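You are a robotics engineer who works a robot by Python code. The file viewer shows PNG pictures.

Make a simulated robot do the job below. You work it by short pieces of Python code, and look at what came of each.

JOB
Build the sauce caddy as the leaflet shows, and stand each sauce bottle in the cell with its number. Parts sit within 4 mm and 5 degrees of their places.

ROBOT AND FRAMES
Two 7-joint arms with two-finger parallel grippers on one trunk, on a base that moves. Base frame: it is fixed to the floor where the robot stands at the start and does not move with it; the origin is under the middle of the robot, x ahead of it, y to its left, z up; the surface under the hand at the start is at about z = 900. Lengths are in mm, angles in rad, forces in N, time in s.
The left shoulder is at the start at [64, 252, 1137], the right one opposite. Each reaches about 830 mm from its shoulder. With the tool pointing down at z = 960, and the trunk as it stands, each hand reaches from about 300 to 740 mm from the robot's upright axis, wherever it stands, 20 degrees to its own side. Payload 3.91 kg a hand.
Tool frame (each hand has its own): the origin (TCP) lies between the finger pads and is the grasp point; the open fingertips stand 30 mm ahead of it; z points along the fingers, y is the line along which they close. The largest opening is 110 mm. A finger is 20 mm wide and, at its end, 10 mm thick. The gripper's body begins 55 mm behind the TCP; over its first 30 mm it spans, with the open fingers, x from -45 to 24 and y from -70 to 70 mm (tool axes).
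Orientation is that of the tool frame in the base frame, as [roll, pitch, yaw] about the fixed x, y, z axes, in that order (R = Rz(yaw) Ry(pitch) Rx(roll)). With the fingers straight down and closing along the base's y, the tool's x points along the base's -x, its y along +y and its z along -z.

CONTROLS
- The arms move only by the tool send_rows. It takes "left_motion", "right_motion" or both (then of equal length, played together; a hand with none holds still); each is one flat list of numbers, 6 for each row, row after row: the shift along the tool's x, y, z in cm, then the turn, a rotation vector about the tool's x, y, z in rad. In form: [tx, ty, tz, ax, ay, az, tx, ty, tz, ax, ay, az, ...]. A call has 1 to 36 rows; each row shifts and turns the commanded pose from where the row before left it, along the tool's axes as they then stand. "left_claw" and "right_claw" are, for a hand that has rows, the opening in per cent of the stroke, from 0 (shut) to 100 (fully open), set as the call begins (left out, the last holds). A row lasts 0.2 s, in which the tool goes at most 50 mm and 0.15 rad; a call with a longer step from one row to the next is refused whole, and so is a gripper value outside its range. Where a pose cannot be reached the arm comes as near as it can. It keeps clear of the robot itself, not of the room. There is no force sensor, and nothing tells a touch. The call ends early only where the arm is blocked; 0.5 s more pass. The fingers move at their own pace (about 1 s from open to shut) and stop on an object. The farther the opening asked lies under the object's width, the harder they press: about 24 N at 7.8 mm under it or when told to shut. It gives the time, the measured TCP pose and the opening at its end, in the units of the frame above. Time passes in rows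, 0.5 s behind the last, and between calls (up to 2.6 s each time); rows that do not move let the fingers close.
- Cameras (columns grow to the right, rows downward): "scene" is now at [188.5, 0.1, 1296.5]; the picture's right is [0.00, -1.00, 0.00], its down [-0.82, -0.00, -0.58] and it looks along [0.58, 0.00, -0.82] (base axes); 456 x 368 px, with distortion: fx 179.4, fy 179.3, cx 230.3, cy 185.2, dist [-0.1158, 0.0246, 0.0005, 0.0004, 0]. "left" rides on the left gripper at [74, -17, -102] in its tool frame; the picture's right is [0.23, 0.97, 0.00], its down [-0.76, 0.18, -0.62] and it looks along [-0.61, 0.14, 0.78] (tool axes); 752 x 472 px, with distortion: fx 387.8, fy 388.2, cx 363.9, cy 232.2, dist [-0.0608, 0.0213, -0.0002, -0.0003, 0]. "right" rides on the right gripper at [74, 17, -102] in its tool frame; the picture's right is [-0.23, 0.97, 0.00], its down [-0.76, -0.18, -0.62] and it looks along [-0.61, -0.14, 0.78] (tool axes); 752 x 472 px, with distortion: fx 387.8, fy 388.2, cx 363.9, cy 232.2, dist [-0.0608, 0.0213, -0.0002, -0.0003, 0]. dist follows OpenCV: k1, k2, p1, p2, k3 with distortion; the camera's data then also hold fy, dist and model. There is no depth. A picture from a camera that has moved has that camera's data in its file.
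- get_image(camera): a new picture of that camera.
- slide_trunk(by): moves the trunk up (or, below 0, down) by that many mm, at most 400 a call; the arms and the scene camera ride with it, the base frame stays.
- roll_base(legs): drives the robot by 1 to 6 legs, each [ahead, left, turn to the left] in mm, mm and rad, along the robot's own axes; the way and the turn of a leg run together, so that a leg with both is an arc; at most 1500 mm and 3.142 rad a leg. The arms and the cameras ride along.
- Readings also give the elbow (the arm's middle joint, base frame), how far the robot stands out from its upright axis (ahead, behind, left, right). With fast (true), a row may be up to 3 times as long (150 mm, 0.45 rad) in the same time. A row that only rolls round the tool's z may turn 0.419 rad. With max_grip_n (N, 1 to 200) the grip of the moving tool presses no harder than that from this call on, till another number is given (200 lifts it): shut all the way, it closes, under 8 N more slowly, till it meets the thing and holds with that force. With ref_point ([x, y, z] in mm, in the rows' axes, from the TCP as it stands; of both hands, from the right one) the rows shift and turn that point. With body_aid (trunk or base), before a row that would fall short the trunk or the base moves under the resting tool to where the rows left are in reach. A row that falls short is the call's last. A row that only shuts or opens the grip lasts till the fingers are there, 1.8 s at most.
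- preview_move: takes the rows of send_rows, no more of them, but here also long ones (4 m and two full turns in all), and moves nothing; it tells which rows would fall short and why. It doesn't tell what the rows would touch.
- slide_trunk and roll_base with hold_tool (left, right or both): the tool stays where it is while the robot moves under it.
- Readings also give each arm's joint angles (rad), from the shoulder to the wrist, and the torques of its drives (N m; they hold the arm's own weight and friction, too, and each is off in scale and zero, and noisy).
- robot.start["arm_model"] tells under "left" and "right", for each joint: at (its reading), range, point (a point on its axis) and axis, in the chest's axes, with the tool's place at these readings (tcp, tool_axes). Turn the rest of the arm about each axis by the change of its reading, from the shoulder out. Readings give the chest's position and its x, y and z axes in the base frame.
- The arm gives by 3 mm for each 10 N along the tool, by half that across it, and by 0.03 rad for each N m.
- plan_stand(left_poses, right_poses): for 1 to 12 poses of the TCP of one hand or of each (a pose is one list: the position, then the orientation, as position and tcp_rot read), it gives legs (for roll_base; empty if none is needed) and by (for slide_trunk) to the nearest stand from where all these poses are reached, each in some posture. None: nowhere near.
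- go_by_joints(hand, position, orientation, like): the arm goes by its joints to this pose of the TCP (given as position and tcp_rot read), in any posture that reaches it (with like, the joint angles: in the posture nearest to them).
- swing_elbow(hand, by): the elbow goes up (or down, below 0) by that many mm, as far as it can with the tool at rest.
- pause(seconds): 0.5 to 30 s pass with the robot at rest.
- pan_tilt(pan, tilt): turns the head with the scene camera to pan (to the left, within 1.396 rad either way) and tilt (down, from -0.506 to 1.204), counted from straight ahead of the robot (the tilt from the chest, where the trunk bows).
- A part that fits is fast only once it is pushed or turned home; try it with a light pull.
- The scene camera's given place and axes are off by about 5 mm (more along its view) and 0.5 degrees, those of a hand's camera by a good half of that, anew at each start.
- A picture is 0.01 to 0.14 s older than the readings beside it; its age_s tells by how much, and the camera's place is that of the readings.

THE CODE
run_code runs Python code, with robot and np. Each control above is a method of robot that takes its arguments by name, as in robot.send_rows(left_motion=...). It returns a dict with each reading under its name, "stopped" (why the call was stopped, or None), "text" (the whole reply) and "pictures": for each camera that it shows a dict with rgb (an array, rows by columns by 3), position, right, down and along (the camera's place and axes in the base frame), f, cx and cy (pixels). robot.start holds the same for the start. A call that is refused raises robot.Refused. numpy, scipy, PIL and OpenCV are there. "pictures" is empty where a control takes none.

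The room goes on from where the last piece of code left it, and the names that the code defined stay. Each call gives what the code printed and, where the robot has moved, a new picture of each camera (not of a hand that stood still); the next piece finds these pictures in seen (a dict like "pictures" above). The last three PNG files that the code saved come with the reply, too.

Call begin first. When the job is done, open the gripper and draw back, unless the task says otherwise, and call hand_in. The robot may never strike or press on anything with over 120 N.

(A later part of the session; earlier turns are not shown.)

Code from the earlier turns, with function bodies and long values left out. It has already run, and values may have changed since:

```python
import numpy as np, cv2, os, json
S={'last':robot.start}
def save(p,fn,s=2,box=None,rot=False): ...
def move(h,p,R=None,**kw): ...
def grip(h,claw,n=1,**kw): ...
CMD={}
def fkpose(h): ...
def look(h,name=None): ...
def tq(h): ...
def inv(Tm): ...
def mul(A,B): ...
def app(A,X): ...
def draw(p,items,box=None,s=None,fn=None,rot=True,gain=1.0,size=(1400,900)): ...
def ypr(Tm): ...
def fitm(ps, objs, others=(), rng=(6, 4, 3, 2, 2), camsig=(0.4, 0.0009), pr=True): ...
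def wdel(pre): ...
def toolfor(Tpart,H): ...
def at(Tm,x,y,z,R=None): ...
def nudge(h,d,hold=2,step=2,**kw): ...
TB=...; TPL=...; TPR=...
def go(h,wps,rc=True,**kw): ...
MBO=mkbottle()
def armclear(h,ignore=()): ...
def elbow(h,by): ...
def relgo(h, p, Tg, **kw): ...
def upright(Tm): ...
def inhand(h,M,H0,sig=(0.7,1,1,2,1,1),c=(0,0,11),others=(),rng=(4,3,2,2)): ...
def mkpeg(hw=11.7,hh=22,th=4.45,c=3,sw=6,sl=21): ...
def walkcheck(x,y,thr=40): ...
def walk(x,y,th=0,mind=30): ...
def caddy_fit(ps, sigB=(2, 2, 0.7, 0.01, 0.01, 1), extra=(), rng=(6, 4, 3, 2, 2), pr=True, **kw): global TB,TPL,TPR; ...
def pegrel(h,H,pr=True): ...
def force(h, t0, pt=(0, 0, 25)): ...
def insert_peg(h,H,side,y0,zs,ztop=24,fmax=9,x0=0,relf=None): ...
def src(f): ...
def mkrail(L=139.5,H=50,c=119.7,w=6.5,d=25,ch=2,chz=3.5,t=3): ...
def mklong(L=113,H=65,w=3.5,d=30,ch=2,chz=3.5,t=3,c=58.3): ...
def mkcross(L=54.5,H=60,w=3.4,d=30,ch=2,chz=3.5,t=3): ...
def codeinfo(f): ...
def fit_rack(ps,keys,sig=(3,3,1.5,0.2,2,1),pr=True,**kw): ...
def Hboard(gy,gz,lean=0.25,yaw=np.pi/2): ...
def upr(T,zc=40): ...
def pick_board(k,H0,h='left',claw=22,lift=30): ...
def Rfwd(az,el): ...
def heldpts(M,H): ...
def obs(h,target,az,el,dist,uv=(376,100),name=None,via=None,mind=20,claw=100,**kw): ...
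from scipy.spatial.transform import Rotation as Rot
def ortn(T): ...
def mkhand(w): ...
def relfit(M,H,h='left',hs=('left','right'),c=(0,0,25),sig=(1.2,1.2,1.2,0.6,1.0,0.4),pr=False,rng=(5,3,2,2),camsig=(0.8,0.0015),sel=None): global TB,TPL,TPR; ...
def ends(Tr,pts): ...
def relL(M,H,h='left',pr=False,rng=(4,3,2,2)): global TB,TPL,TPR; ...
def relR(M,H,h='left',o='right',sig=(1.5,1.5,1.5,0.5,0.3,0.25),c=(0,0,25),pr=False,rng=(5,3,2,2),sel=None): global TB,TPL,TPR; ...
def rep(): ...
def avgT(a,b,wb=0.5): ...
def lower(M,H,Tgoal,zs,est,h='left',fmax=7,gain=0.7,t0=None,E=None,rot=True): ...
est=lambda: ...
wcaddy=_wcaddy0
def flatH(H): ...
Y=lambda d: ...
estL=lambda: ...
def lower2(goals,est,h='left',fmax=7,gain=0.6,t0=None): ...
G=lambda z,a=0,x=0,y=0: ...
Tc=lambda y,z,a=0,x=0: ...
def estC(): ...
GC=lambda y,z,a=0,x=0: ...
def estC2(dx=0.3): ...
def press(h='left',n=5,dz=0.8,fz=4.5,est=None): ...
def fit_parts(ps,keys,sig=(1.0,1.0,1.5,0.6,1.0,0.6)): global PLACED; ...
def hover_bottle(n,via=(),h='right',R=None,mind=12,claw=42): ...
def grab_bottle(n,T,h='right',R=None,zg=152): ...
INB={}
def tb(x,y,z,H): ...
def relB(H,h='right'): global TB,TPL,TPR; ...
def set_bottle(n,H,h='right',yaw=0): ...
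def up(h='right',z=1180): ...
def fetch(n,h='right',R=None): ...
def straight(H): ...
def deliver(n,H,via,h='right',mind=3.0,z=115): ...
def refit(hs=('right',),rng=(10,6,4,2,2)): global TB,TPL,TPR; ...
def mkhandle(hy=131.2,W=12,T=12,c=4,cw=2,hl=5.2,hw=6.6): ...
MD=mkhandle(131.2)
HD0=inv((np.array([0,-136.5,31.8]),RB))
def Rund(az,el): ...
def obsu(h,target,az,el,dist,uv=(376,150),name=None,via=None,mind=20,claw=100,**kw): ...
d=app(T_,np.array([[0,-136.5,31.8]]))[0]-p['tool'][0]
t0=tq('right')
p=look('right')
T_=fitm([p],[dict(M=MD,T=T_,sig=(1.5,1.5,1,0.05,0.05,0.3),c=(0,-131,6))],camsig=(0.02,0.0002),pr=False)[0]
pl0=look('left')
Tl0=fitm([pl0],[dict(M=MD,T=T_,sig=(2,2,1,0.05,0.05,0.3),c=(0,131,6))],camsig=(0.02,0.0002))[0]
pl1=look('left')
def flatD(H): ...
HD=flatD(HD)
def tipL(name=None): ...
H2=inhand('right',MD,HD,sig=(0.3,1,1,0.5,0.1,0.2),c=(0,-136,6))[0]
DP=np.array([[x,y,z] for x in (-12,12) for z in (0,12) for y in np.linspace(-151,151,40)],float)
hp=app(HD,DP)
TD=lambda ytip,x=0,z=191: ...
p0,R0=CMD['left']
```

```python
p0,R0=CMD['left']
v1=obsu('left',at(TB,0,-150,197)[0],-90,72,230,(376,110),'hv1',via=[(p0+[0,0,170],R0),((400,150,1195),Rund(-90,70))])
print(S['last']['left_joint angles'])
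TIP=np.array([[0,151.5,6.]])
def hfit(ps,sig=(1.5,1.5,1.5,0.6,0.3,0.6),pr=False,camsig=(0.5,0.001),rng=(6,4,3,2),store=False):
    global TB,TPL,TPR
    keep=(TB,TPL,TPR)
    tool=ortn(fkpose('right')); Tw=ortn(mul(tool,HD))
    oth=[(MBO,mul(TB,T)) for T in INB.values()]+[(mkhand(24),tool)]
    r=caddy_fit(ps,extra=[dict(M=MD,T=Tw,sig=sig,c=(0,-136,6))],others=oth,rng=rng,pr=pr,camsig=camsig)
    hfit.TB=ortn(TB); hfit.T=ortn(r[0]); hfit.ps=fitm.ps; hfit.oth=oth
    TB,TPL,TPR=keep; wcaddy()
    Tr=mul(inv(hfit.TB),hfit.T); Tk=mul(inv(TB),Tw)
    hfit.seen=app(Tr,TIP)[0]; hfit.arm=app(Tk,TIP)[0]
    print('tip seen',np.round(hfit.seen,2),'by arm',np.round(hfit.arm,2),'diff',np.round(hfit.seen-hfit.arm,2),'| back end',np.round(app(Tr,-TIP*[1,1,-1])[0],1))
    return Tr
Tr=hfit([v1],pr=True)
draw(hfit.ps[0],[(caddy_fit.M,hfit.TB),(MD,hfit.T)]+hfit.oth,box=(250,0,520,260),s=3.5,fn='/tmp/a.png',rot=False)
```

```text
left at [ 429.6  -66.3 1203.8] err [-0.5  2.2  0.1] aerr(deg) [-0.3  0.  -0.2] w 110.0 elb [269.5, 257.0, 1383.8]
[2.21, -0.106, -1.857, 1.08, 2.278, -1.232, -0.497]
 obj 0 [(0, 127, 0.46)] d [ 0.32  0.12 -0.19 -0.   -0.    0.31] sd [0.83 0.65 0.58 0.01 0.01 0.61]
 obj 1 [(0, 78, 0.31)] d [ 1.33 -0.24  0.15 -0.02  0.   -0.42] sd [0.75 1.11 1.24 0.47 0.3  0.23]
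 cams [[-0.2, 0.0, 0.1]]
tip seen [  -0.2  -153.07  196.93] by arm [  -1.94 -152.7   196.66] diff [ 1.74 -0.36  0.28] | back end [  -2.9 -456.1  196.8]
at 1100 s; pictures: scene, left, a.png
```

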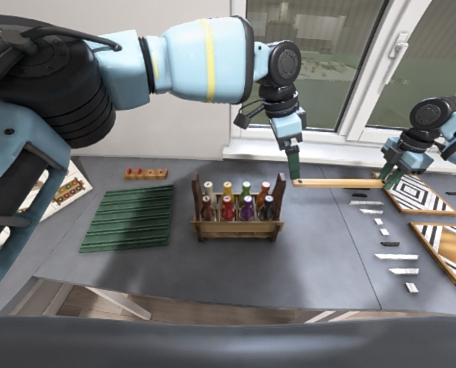

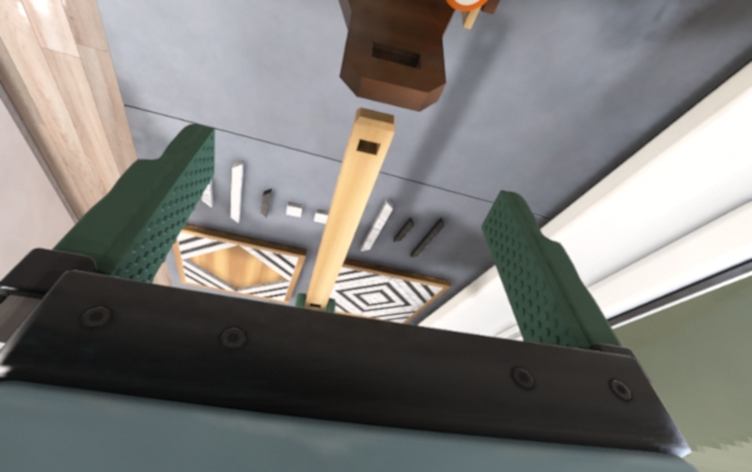

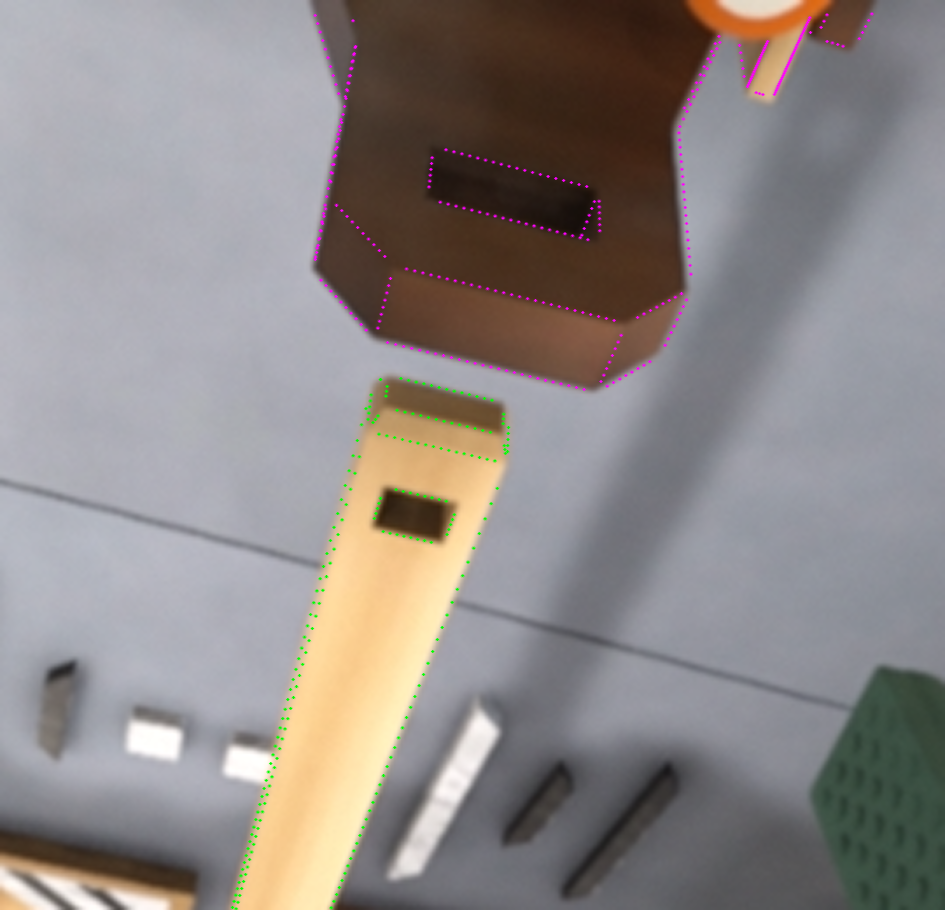

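```python
v2=obsu('left',at(TB,0,-140,197)[0],-20,58,230,(376,150),'hv2',via=[((400,-50,1205),Rund(-55,68))])
print(S['last']['left_joint angles'])
Tr=hfit([v2]); Tr=hfit([v1,v2],pr=True)
draw(hfit.ps[1],[(caddy_fit.M,hfit.TB),(MD,hfit.T)]+hfit.oth,box=(200,0,560,280),s=3.5,fn='/tmp/a.png',rot=False)
```

```text
left at [ 366.6  -82.  1172.8] err [ 0.6  1.5 -0.8] aerr(deg) [-0.1  0.2 -0.2] w 110.0 elb [291.7, 257.7, 1325.9]
[1.976, -0.093, -1.522, 1.623, 1.25, -1.48, 1.396]
tip seen [   0.02 -153.57  196.08] by arm [  -1.21 -151.88  197.11] diff [ 1.23 -1.69 -1.03] | back end [  -0.5 -456.6  195.9]
 obj 0 [(0, 125, 0.43), (1, 191, 0.52)] d [ 0.78  0.47  0.02 -0.   -0.   -0.13] sd [0.47 0.41 0.45 0.01 0.01 0.25]
 obj 1 [(0, 78, 0.32), (1, 179, 0.21)] d [ 1.08 -1.36 -0.69 -0.13 -0.08 -0.29] sd [0.69 0.49 0.66 0.2  0.28 0.23]
 cams [[-0.2, 0.1, -0.0], [0.0, -0.0, 0.1]]
tip seen [   0.11 -153.72  196.03] by arm [  -1.21 -151.88  197.11] diff [ 1.32 -1.84 -1.08] | back end [  -1.2 -456.7  196.1]
at 1104 s; pictures: scene, left, a.png
```

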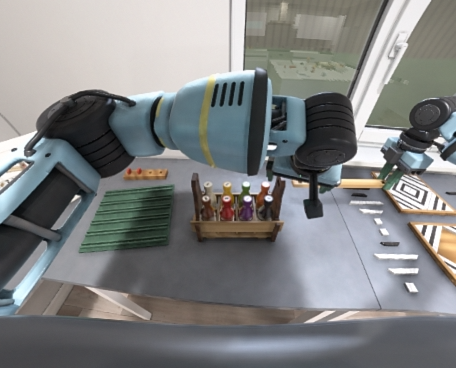

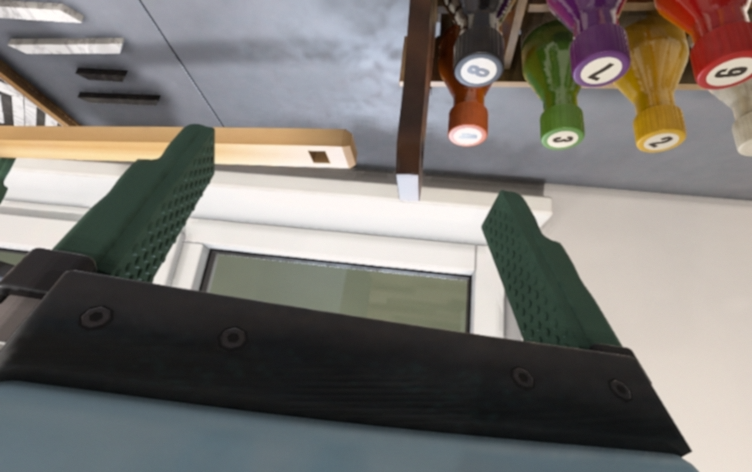

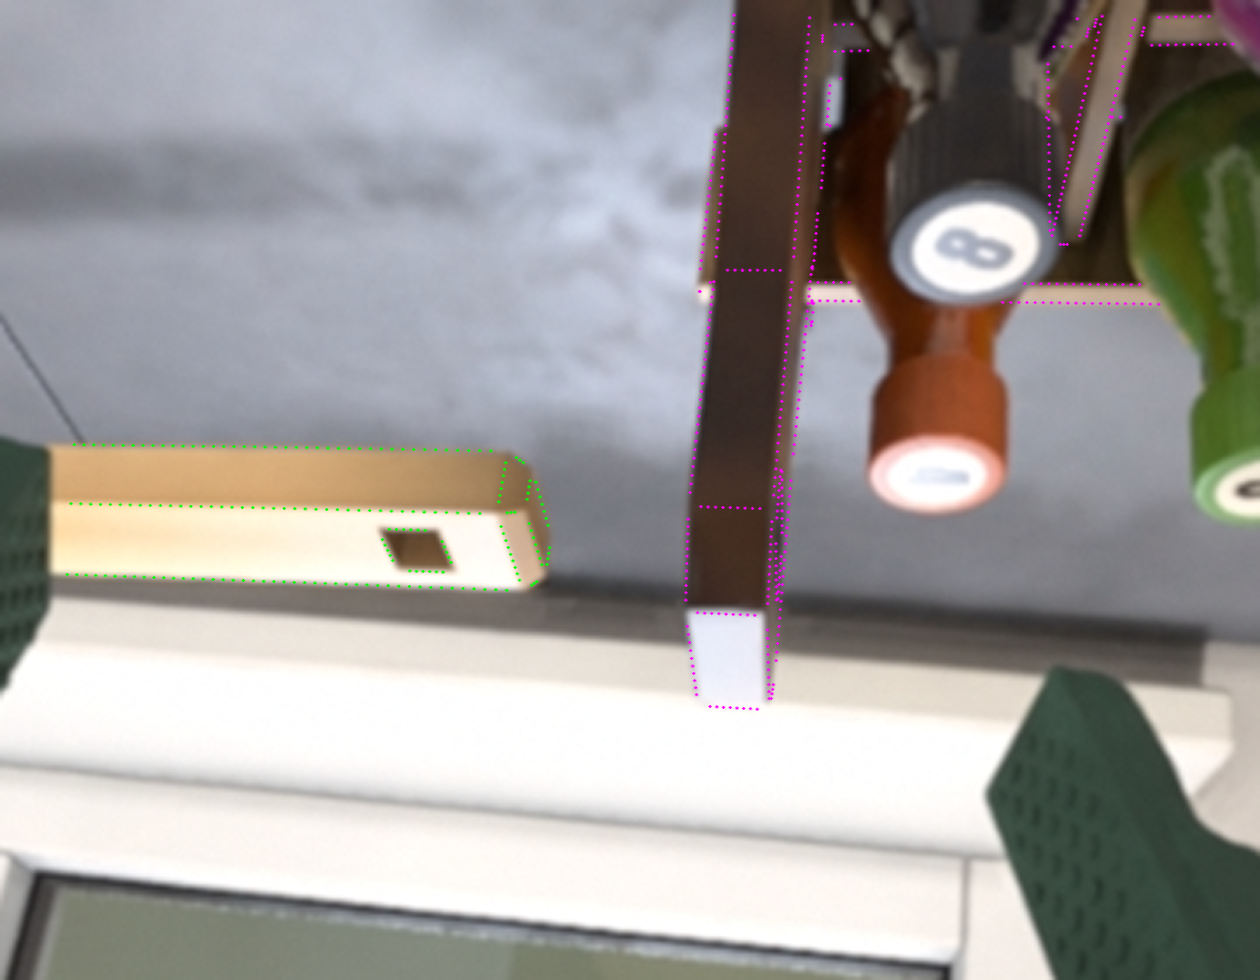

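```python
DOFF=np.array([1.4,-1.5,-0.8])
def hfit(ps,sig=(0.8,1.5,0.8,0.25,0.3,0.2),pr=False,camsig=(0.5,0.001),rng=(5,3,2),say=True):
    global TB,TPL,TPR
    keep=(TB,TPL,TPR)
    tool=ortn(fkpose('right')); Tw=ortn(mul(tool,HD)); Tw=(Tw[0]+DOFF,Tw[1])
    oth=[(MBO,mul(TB,T)) for T in INB.values()]+[(mkhand(24),tool)]
    r=caddy_fit(ps,sigB=(1,1,0.7,0.01,0.01,0.3),extra=[dict(M=MD,T=Tw,sig=sig,c=(0,-136,6))],others=oth,rng=rng,pr=pr,camsig=camsig)
    hfit.TB=ortn(TB); hfit.T=ortn(r[0]); hfit.ps=fitm.ps; hfit.oth=oth
    TB,TPL,TPR=keep; wcaddy()
    Tr=mul(inv(hfit.TB),hfit.T); Tk=mul(inv(TB),Tw)
    hfit.seen=app(Tr,TIP)[0]; hfit.arm=app(Tk,TIP)[0]
    if say: print('tip seen',np.round(hfit.seen,1),'by arm',np.round(hfit.arm,1),'| back end',np.round(app(Tr,-TIP*[1,1,-1])[0],1),'TB',np.round(hfit.TB[0],1),end=' ')
    return Tr
def advance(ys,t0,gain=0.7,fmax=3.5,goal=(0,197)):
    hfit([look('left')]); print()
    for y in ys:
        s=hfit.seen
        d=np.array([gain*(goal[0]-s[0]),y-s[1],gain*(goal[1]-s[2])])
        nudge('right',TB[1]@d,step=3,hold=1)
        F=force('right',t0); hfit([look('left')]); print('F',np.round(F,1))
        if abs(F[1])>fmax: print('force stop'); return False
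    return True
t0=tq('right')
advance([-140,-132,-129,-128],t0)
draw(hfit.ps[0],[(caddy_fit.M,hfit.TB),(MD,hfit.T)]+hfit.oth,box=(300,90,480,220),s=6,fn='/tmp/a.png',rot=False)
```

```text
tip seen [   0.2 -153.7  195.8] by arm [   0.2 -153.4  196.3] | back end [  -0.4 -456.7  195.5] TB [439.7  45.3 900.1] 
tip seen [   0.8 -139.7  197. ] by arm [   0.5 -139.   197.3] | back end [  -0.2 -442.7  196.6] TB [439.5  45.5 899.9] F [-0.5  0.1  0. ]
tip seen [   0.  -131.5  196.5] by arm [  -0.2 -131.6  196.9] | back end [  -0.8 -434.5  196.3] TB [439.5  45.5 900. ] F [-0.6  0.2 -0.5]
tip seen [   0.2 -128.6  197.2] by arm [   0.  -128.7  197.6] | back end [  -0.8 -431.6  197.1] TB [439.6  45.5 900. ] F [-0.6  0.1 -0.9]
tip seen [   0.3 -128.7  197.2] by arm [   0.  -128.8  197.6] | back end [  -0.7 -431.6  197.1] TB [439.5  45.5 900. ] F [-0.4  0.5 -0.7]
at 1107 s; pictures: scene, right, a.png
```

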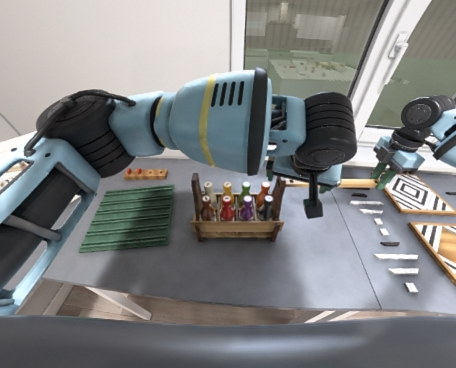

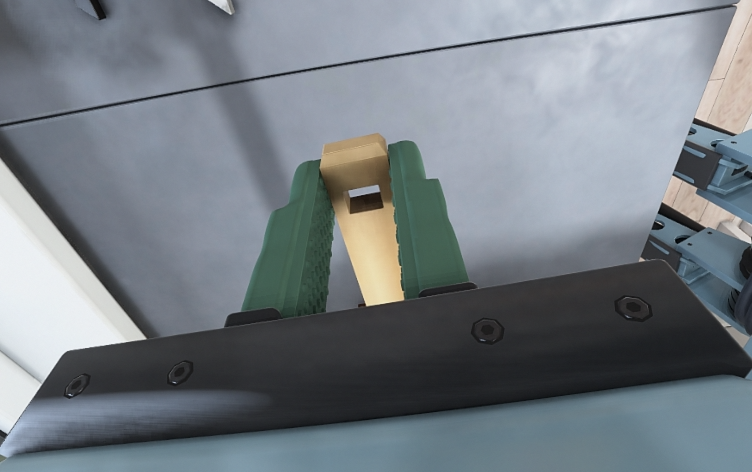

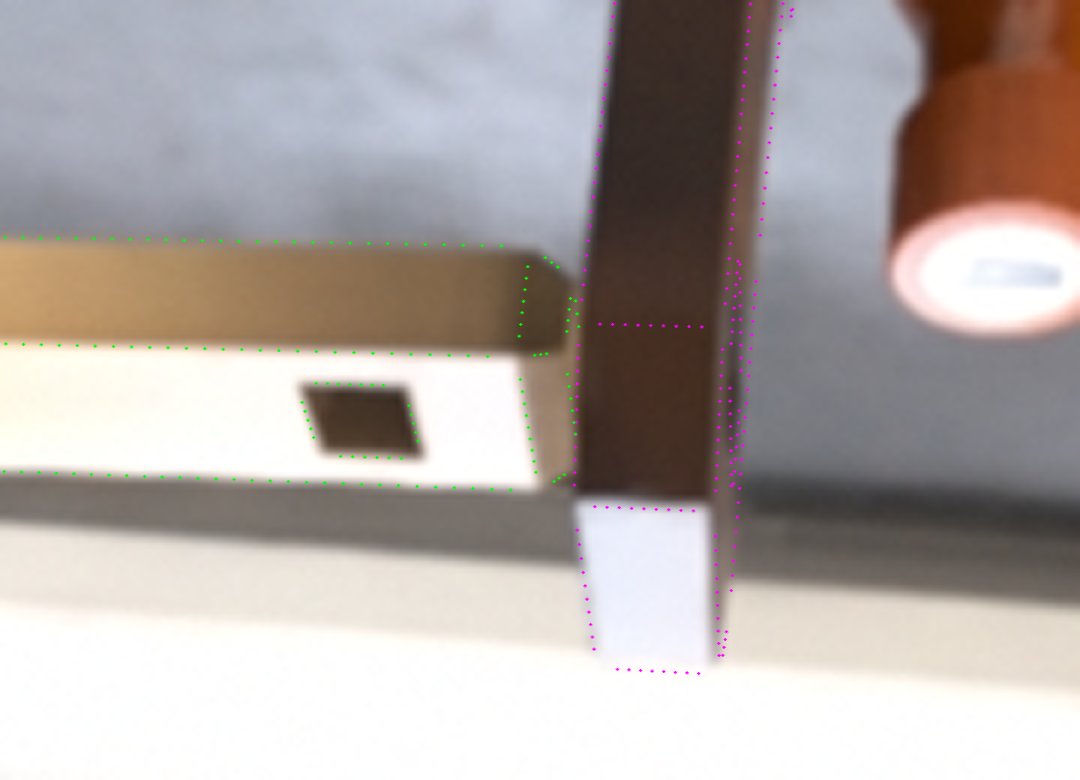

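```python
ok=advance([-126,-124,-122,-119,-114,-106,-95],t0,gain=0.4,goal=(0,196.7))
draw(hfit.ps[0],[(caddy_fit.M,hfit.TB),(MD,hfit.T)]+hfit.oth,box=(320,90,500,220),s=6,fn='/tmp/a.png',rot=False)
```

```text
tip seen [   0.3 -128.6  197.3] by arm [   0.  -128.8  197.6] | back end [  -0.7 -431.6  197.1] TB [439.5  45.5 900. ] 
tip seen [   0.7 -125.7  196.8] by arm [   0.7 -125.5  197.6] | back end [  -0.4 -428.7  196.8] TB [439.6  45.4 900. ] F [-0.5  0.2 -0.6]
tip seen [   0.1 -123.6  196.5] by arm [  -0.2 -123.8  197.3] | back end [  -0.8 -426.6  196.3] TB [439.5  45.4 900.1] F [-0.7  0.3 -0.4]
tip seen [  -0.1 -122.   196.3] by arm [  -0.7 -121.7  196.2] | back end [  -0.7 -425.   196. ] TB [439.4  45.5 899.9] F [-0.9 -0.1 -1.1]
tip seen [   0.2 -119.6  196.4] by arm [  -0.3 -119.7  196.7] | back end [  -0.6 -422.6  196.5] TB [439.4  45.5 900. ] F [-0.8  0.5 -0.1]
tip seen [   0.  -114.4  196.4] by arm [  -0.1 -113.6  197.8] | back end [  -0.5 -417.4  196.9] TB [439.5  45.9 900.2] F [-0.6 -0.4 -1.4]
tip seen [   0.1 -106.3  196.5] by arm [   0.1 -104.5  197.3] | back end [  -1.3 -409.3  196.4] TB [439.8  46.8 899.9] F [ 0.3  0.1 -0.8]
tip seen [  0.1 -95.2 196.5] by arm [ -0.1 -93.4 197. ] | back end [  -0.  -398.2  196.6] TB [439.6  46.7 899.9] F [-0.2  0.4 -0.2]
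at 1113 s; pictures: scene, right, a.png
```

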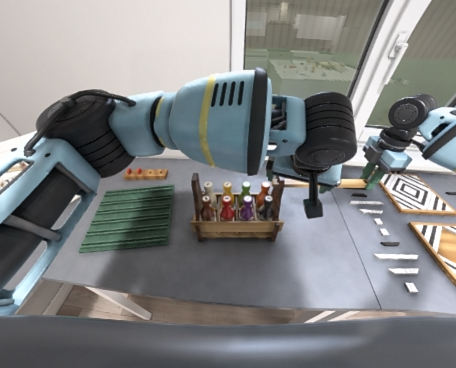

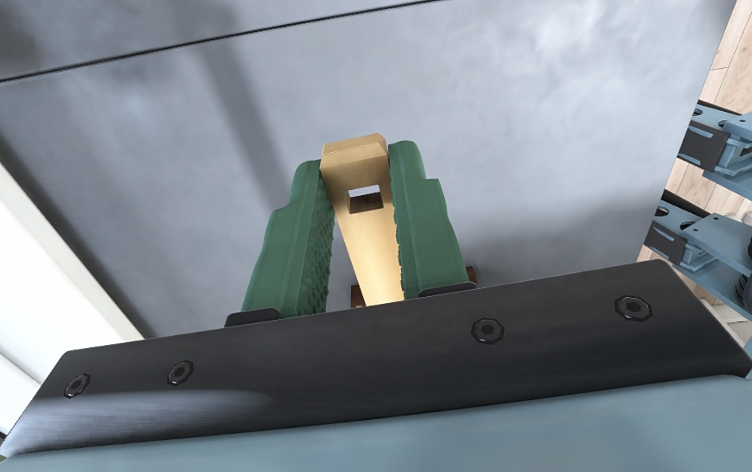

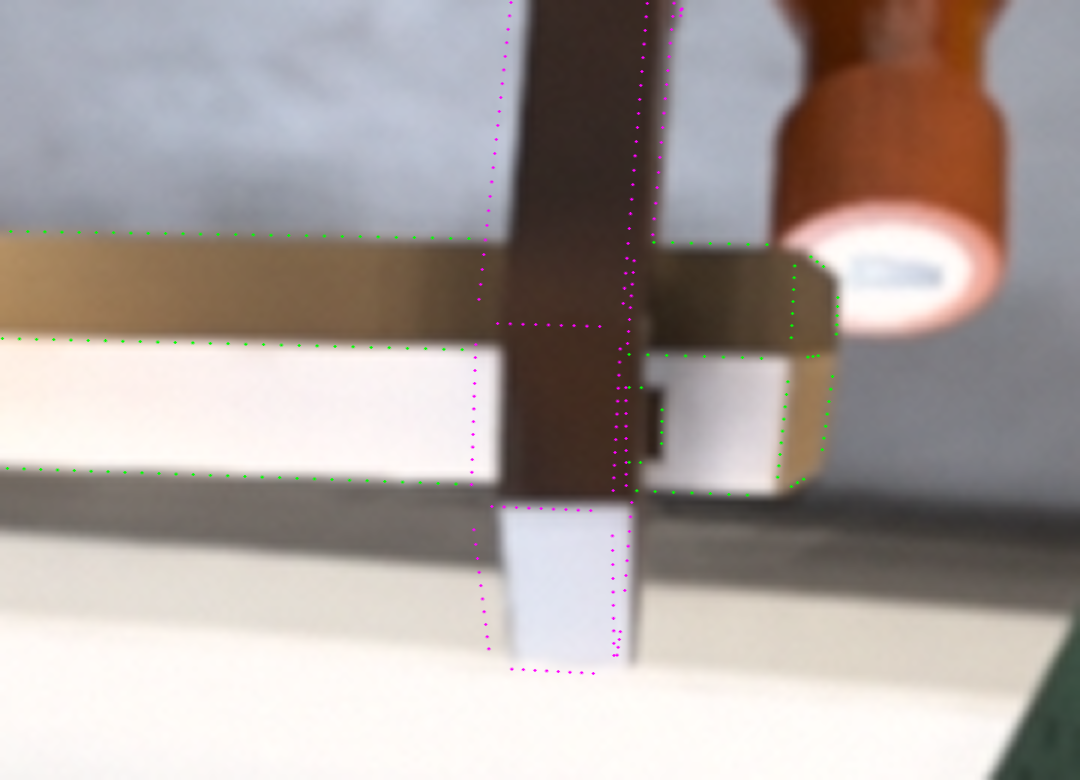

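```python
v3=obsu('left',at(TB,0,70,197)[0],15,60,240,(376,150),'hv3')
def armT():
    Tw=ortn(mul(fkpose('right'),HD)); return mul(inv(TB),(Tw[0]+DOFF,Tw[1]))
def at_y(Tr,y):
    a=app(Tr,np.array([[0,0,6.]]))[0]; u=Tr[1][:,1]; return a+u*(y-a[1])/u[1]
def slide(ys,t0,goal=(0,197.0),gain=0.5,fmax=4,watch=True):
    for y in ys:
        Tr=armT(); hpnt=at_y(Tr,-119.7); tip=app(Tr,TIP)[0]
        d=np.array([gain*(goal[0]-hpnt[0]),y-tip[1],gain*(goal[1]-hpnt[2])])
        nudge('right',TB[1]@d,step=5,hold=1)
        F=force('right',t0); Tr=armT()
        if watch: hfit([look('left')])
        print('at hole',np.round(at_y(Tr,-119.7)[[0,2]],1),'F',np.round(F,1))
        if np.linalg.norm(F)>fmax: print('force stop'); return False
    return True
t0=tq('right')
ok=slide([-70,-40,-10,20,50],t0)
draw(hfit.ps[0],[(caddy_fit.M,hfit.TB),(MD,hfit.T)]+hfit.oth,box=(200,20,560,280),s=3.5,fn='/tmp/a.png',rot=False)
```

```text
left at [ 367.7   78.9 1183.3] err [-0.2 -0.6  1.6] aerr(deg) [-0.2 -0.1  0.2] w 110.0 elb [285.2, 361.2, 1349.3]
tip seen [ -1.4 -72.5 196.9] by arm [  0.1 -71.2 196.4] | back end [  -2.8 -375.5  197.3] TB [440.8  45.9 899.3] at hole [ -0.  196.5] F [ 0.1 -0.4 -1.6]
tip seen [ -1.4 -39.8 196.7] by arm [  0.1 -38.4 196.8] | back end [  -2.5 -342.8  197.1] TB [440.7  45.8 899.4] at hole [ -0.2 196.8] F [-0.1 -0.3 -3.6]
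tip seen [ -0.5 -11.6 196. ] by arm [  1.  -10.6 196.1] | back end [  -2.3 -314.6  197.1] TB [440.6  46.2 899.5] at hole [  0.3 196.2] F [ 0.6 -0.2 -2.6]
tip seen [ -0.9  18.1 195.1] by arm [  0.2  19.3 197.9] | back end [  -1.  -284.9  197.5] TB [440.   46.4 900.1] at hole [ -0.1 198.1] F [ 0.6 -0.6 -3.1]
tip seen [ -1.4  49.4 194.8] by arm [  0.8  49.6 198. ] | back end [  -1.  -253.6  197.3] TB [440.5  45.6 899.7] at hole [  0.3 197.9] F [ 0.5  0.4 -4.9]
force stop
at 1122 s; pictures: scene, right, left, a.png
```

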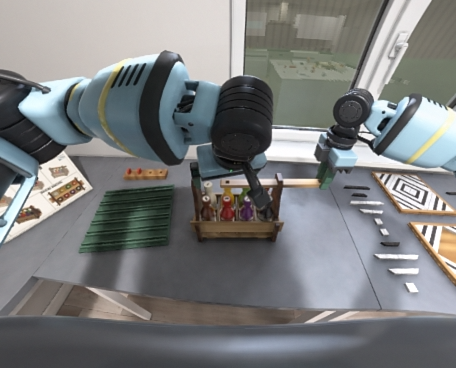

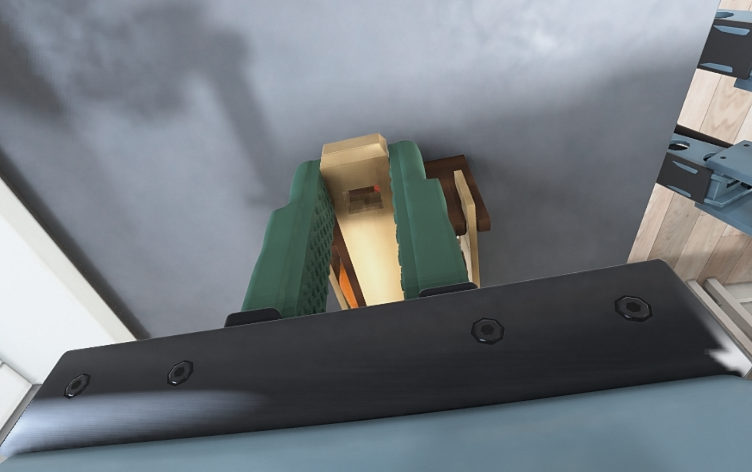

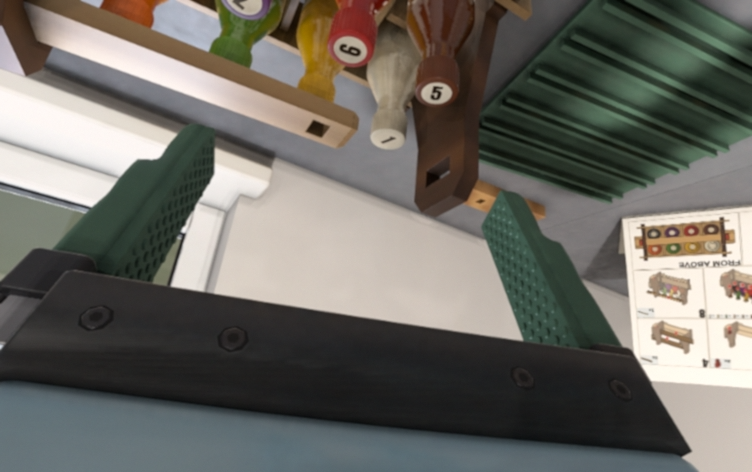

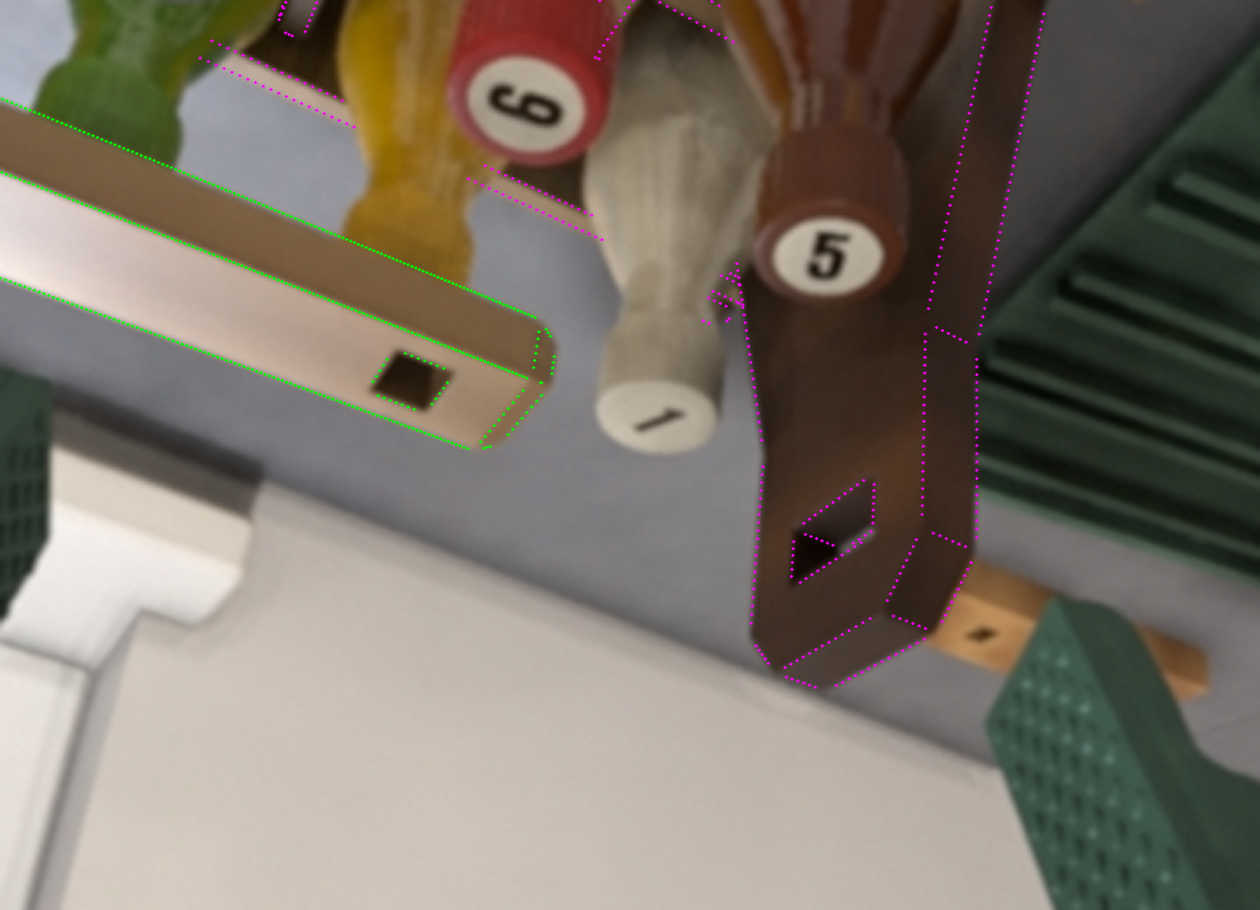

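```python
H2=inhand('right',MD,HD,sig=(0.3,1,1,1.5,0.1,0.4),c=(0,-136,6))[0]; print(ypr(H2),ypr(HD))
t0=tq('right')
sg=(1.0,1.5,1.0,0.8,0.3,0.4)
for dz in (-1,-1,+1):
    nudge('right',[0,0,dz],hold=2); F=force('right',t0); Tr=hfit([look('left')],sig=sg); print('seen at hole',np.round(at_y(Tr,-119.7)[[0,2]],1),'F',np.round(F,1))
```

```text
inhand n 81 0.15 vs guess pt [   0.09 -136.02    6.01] rot(deg) [-0.55  0.   -0.01]
p [-136.06   -0.11   32.21] rpy(deg) [179.61  -0.   -89.99] p [-136.14    0.     30.91] rpy(deg) [-179.84    0.    -90.  ]
tip seen [ -0.8  49.8 194. ] by arm [  0.1  50.1 197.1] | back end [  -0.9 -253.2  196.7] TB [440.3  45.5 899.6] seen at hole [ -0.8 195.5] F [-0.2 -0.3  1.6]
tip seen [ -0.9  50.1 194.8] by arm [  0.1  51.  198.1] | back end [  -1.  -252.9  196.1] TB [440.5  46.2 899.6] seen at hole [ -0.9 195.5] F [-0.4  0.1  3.5]
tip seen [ -0.4  50.1 194.3] by arm [  0.6  50.6 197.5] | back end [  -1.  -252.9  196.3] TB [440.3  45.8 899.5] seen at hole [ -0.7 195.4] F [-0.2  0.4  2.7]
at 1124 s; pictures: scene
```

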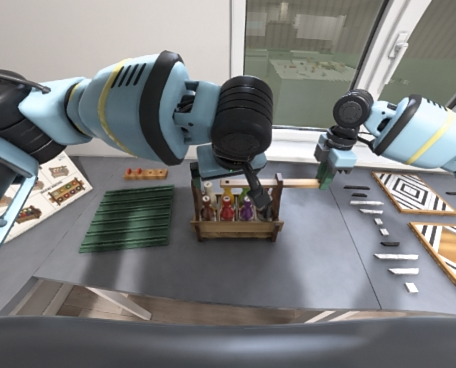

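```python
HD=flatD(ortn(H2)); DOFF=np.array([1.0,-1.2,-0.8])
def adv2(ys,t0,gain=0.6,fmax=4,gx=-0.3,gz=196.3,quiet=False):
    Tr=hfit([look('left')],sig=sg,say=False)
    for y in ys:
        tip=app(Tr,TIP)[0]; hp_=at_y(Tr,-119.7); u=Tr[1][:,1]
        rv=np.cross(u,[0,1,0])*gain
        d=np.array([gain*(gx-hp_[0]),y-tip[1],gain*(gz-hp_[2])])
        pc,Rc=CMD['right']; ow=app(TB,hp_[None])[0]; dR=Rot.from_rotvec(TB[1]@rv).as_matrix()
        move('right',ow+dR@(pc-ow)+TB[1]@d,dR@Rc,step=4,hold=1,quiet=True)
        F=force('right',t0); Tr=hfit([look('left')],sig=sg); print('hole',np.round(at_y(Tr,-119.7)[[0,2]],1),'F',np.round(F,1))
        if abs(F[1])>fmax: print('force stop'); return False
    return True
ok=adv2([60,80,100,107,109],t0)
draw(hfit.ps[0],[(caddy_fit.M,hfit.TB),(MD,hfit.T)]+hfit.oth,box=(340,110,500,240),s=7,fn='/tmp/a.png',rot=False)
```

```text
tip seen [  0.   59.1 193.5] by arm [  0.6  59.4 194.5] | back end [  -1.5 -243.9  197.1] TB [440.3  45.8 899.5] hole [ -0.9 195.6] F [-0.1 -0.5  1.6]
tip seen [ -1.   80.9 194.6] by arm [ -0.4  80.9 195.8] | back end [  -0.4 -222.1  195.9] TB [440.3  45.7 899.6] hole [ -0.6 195.4] F [0.5 0.2 1.6]
tip seen [ -1.4 100.1 195.8] by arm [ -0.   99.9 197.3] | back end [  -0.6 -202.9  196.4] TB [440.5  45.8 899.6] hole [ -0.8 196.2] F [ 0.3 -0.7  0.1]
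tip seen [ -1.6 106.3 195.9] by arm [ -1.  106.3 197.1] | back end [  -0.7 -196.7  196.2] TB [440.4  45.5 899.6] hole [ -0.9 196.1] F [-0.3 -0.5  0.2]
tip seen [ -1.7 108.3 195.6] by arm [ -1.2 108.9 197.7] | back end [  -0.5 -194.7  196.5] TB [440.4  45.6 899.7] hole [ -0.8 196.3] F [-0.4 -0.3 -1.7]
at 1130 s; pictures: scene, right, a.png
```

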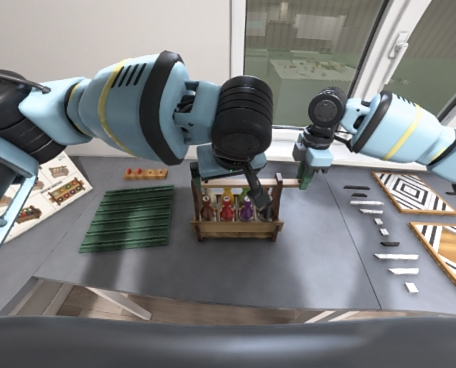

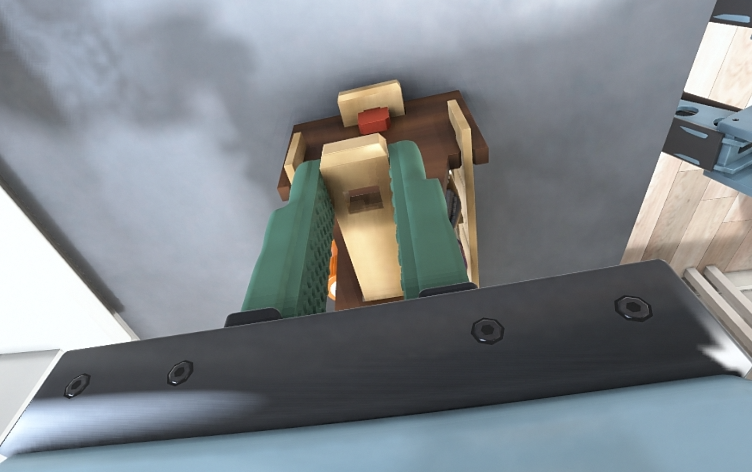

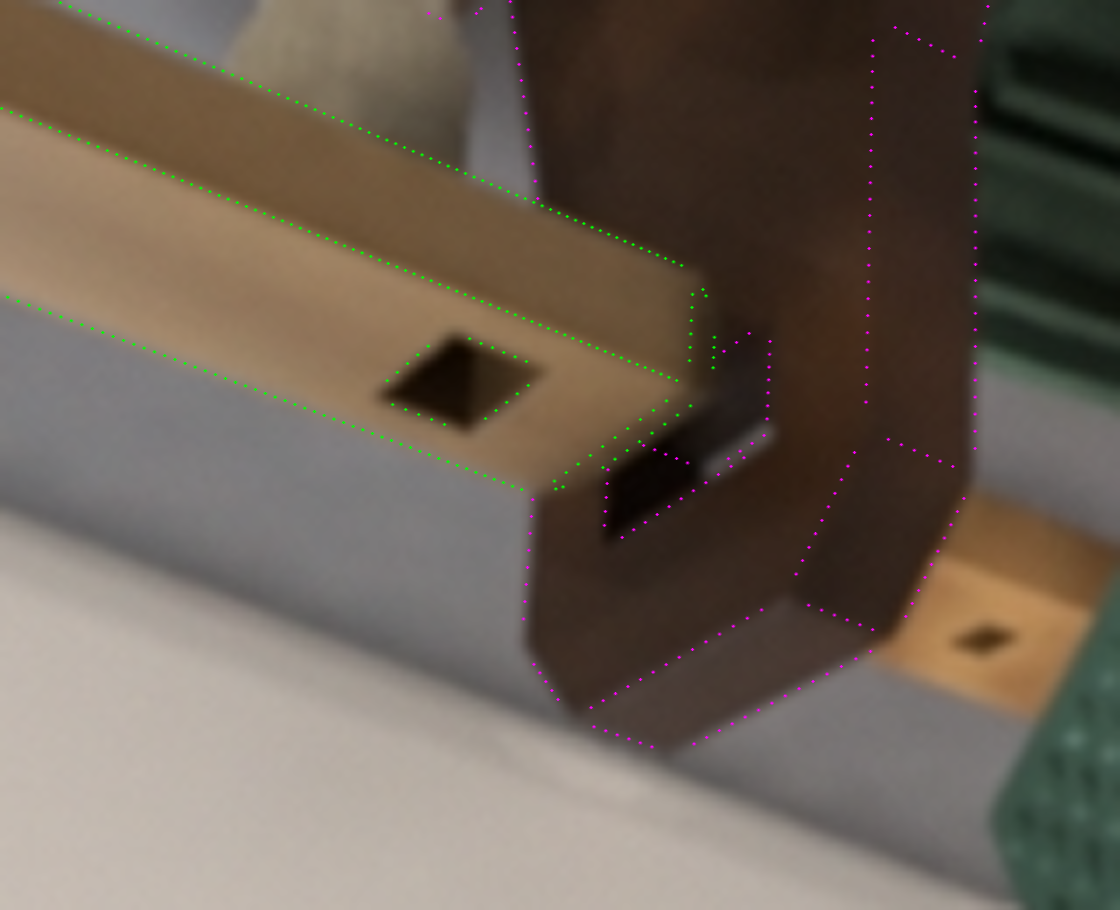

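```python
def adv3(ys,t0,gain=0.7,fmax=4,g1=(-0.6,196.1),g2=(0,196.9)):
    Tr=hfit([look('left')],sig=sg,say=False)
    for y in ys:
        tip=app(Tr,TIP)[0]; hp_=at_y(Tr,-119.7); u=Tr[1][:,1]
        w=np.array([g2[0]-g1[0],239.4,g2[1]-g1[1]]); w/=np.linalg.norm(w)
        rv=np.cross(u,w)*gain
        d=np.array([0.5*gain*(g1[0]-hp_[0]),y-tip[1],0.5*gain*(g1[1]-hp_[2])])
        pc,Rc=CMD['right']; ow=app(TB,hp_[None])[0]; dR=Rot.from_rotvec(TB[1]@rv).as_matrix()
        move('right',ow+dR@(pc-ow)+TB[1]@d,dR@Rc,step=2,hold=2,quiet=True)
        F=force('right',t0); Tr=hfit([look('left')],sig=sg); print('hole',np.round(at_y(Tr,-119.7)[[0,2]],1),'F',np.round(F,1))
        if abs(F[1])>fmax: print('force stop'); return False
    return True
ok=adv3([109.5,110.5,111.5],t0)
draw(hfit.ps[0],[(caddy_fit.M,hfit.TB),(MD,hfit.T)]+hfit.oth,box=(340,110,500,240),s=7,fn='/tmp/a.png',rot=False)
```

```text
tip seen [  1.2 110.4 196.3] by arm [  2.1 110.4 199. ] | back end [  -0.6 -192.6  196.2] TB [440.4  45.5 899.7] hole [ -0.1 196.2] F [-0.5 -0.8 -0.6]
tip seen [  1.  110.1 197.8] by arm [  1.  110.4 199.1] | back end [  -0.3 -192.9  195.6] TB [440.4  45.5 899.5] hole [  0.  196.1] F [-0.7 -0.3 -0.2]
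tip seen [  1.2 110.8 196.9] by arm [  1.5 110.9 199.1] | back end [  -0.1 -192.2  195.7] TB [440.3  45.5 899.7] hole [  0.2 196. ] F [-0.9 -1.2 -0.8]
at 1132 s; pictures: scene, a.png
```

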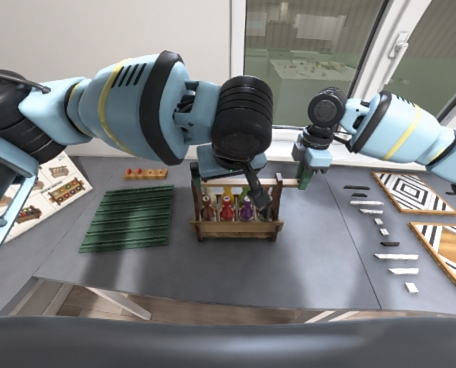

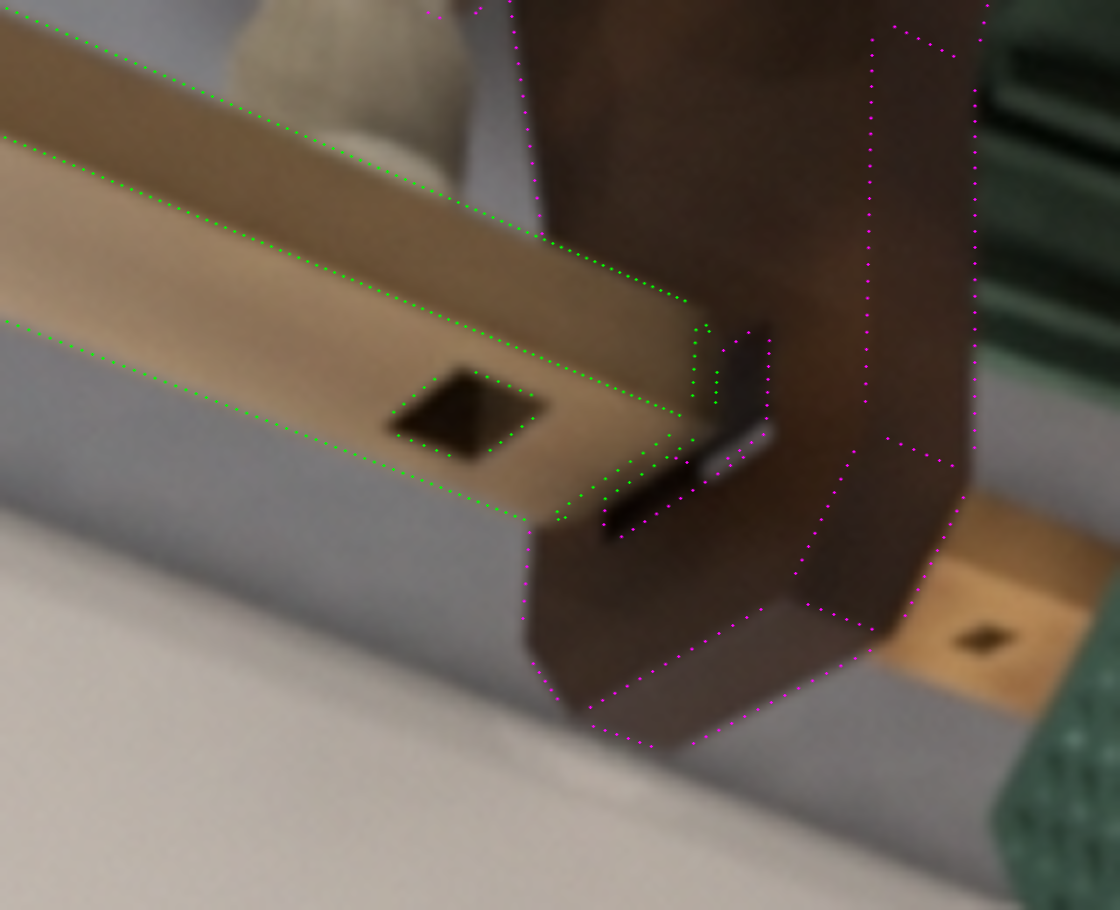

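```python
t0=tq('right')
ok=adv3([112.5,114.5,116.5,118.5,121,125,130],t0,gain=0.3,fmax=3,g1=(-0.3,196.1))
draw(hfit.ps[0],[(caddy_fit.M,hfit.TB),(MD,hfit.T)]+hfit.oth,box=(340,110,500,240),s=7,fn='/tmp/a.png',rot=False)
```

```text
tip seen [  1.2 113.8 196.8] by arm [  2.3 113.3 199.2] | back end [  -0.2 -189.2  195.9] TB [440.4  45.4 899.6] hole [  0.1 196.1] F [-0.   0.5  0.7]
tip seen [ -1.9 113.9 196.5] by arm [ -0.9 114.4 199.6] | back end [  -0.6 -189.1  196.1] TB [440.3  45.5 899.8] hole [ -0.9 196.2] F [0.6 0.4 1.3]
tip seen [ -1.5 115.7 196.4] by arm [  0.2 116.2 200. ] | back end [  -0.6 -187.3  195.9] TB [440.5  45.9 899.6] hole [ -0.8 196. ] F [0.2 0.5 1.3]
tip seen [ -1.  118.9 195.8] by arm [ -0.8 119.1 198.1] | back end [   0.7 -184.1  194.8] TB [439.5  46.3 900.4] hole [  0.4 195. ] F [0.5 0.9 1. ]
tip seen [ -0.2 119.8 194.9] by arm [ -0.2 121.4 198.3] | back end [   0.4 -183.2  195.2] TB [439.5  46.4 900.5] hole [  0.3 195.1] F [ 0.1  0.  -1.5]
tip seen [  0.5 125.9 196.3] by arm [  2.2 125.7 200.5] | back end [  -1.  -177.1  196.4] TB [440.4  45.4 899.7] hole [ -0.7 196.4] F [-0.3  0.4  0.6]
tip seen [  0.1 130.6 196.5] by arm [  1.1 130.9 199.8] | back end [  -0.7 -172.4  196. ] TB [440.1  46.1 899.8] hole [ -0.6 196.1] F [-0.6  0.6 -1.3]
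at 1138 s; pictures: scene, right, a.png
```

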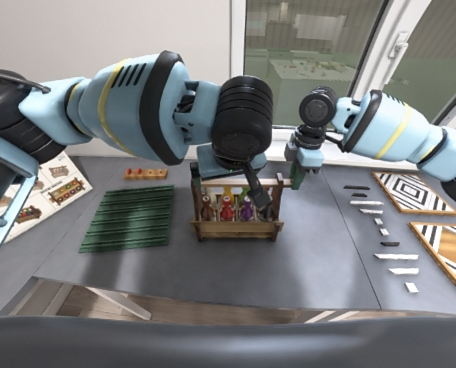

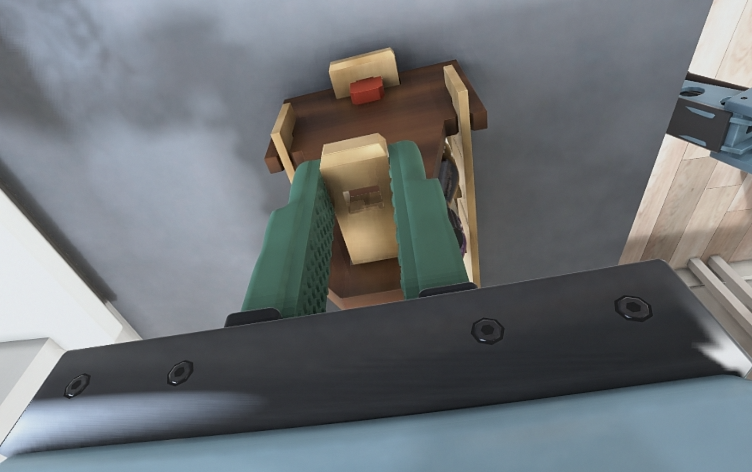

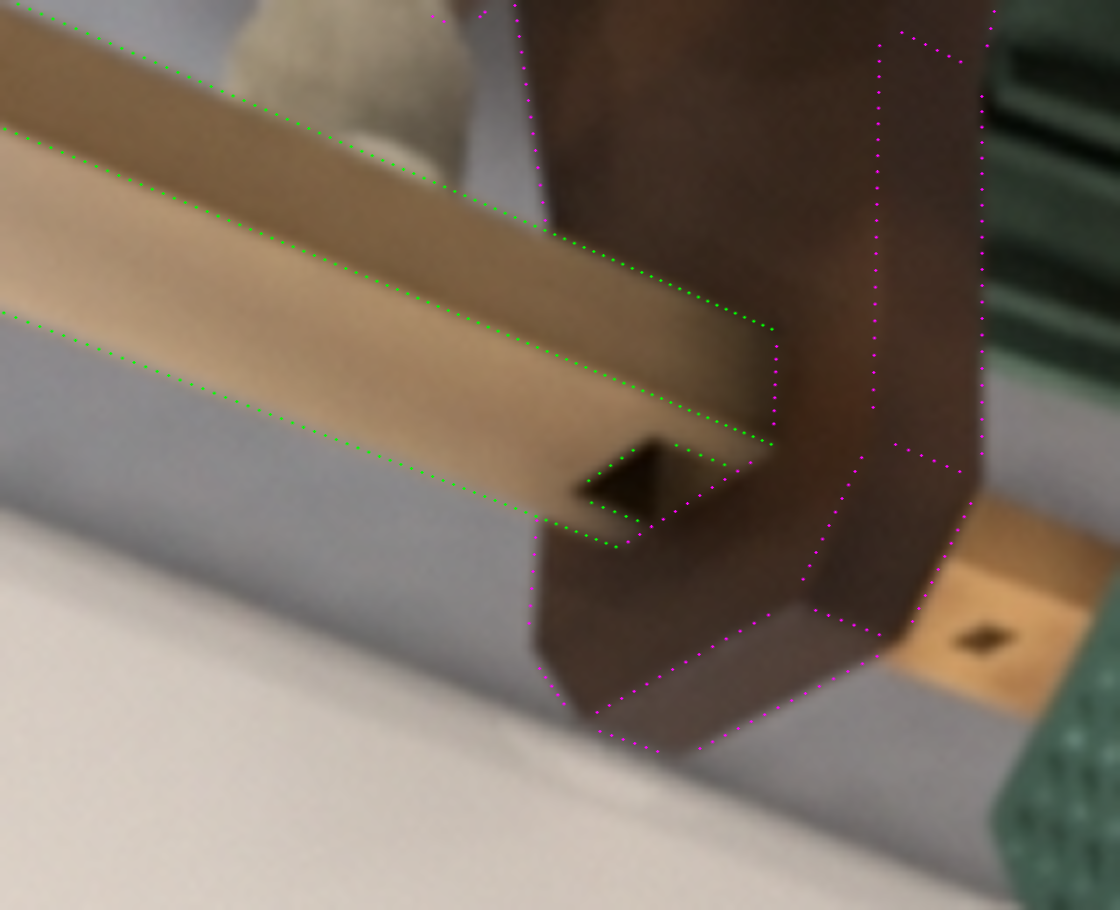

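```python
for dy in (7,7):
    nudge('right',TB[1]@[0,dy,0],step=2.5,hold=1); F=force('right',t0); hfit([look('left')],sig=sg); print('F',np.round(F,1))
    if abs(F[1])>4: raise RuntimeError('force')
print(force('right',t0))
grip('right',32,2)
nudge('right',TB[1]@[0,-9,0],step=3,hold=1)
pr_=look('right'); pl_=look('left')
save(pr_,'/tmp/a.png',s=4,box=(260,60,500,290)); save(pl_,'/tmp/b.png',s=5,box=(340,110,540,250))
```

```text
tip seen [  1.2 136.3 196.2] by arm [  2.4 136.3 199.1] | back end [  -0.5 -166.7  195.7] TB [440.2  45.3 899.5] F [-0.2  1.   1.2]
tip seen [  0.7 143.9 196.6] by arm [  1.6 144.3 199.9] | back end [  -0.8 -159.1  196. ] TB [440.3  45.4 899.6] F [ 0.1  0.9 -0.1]
[ 0.1  0.9 -0.1]
right w 35.3
at 1142 s; pictures: scene, right, a.png, b.png
```

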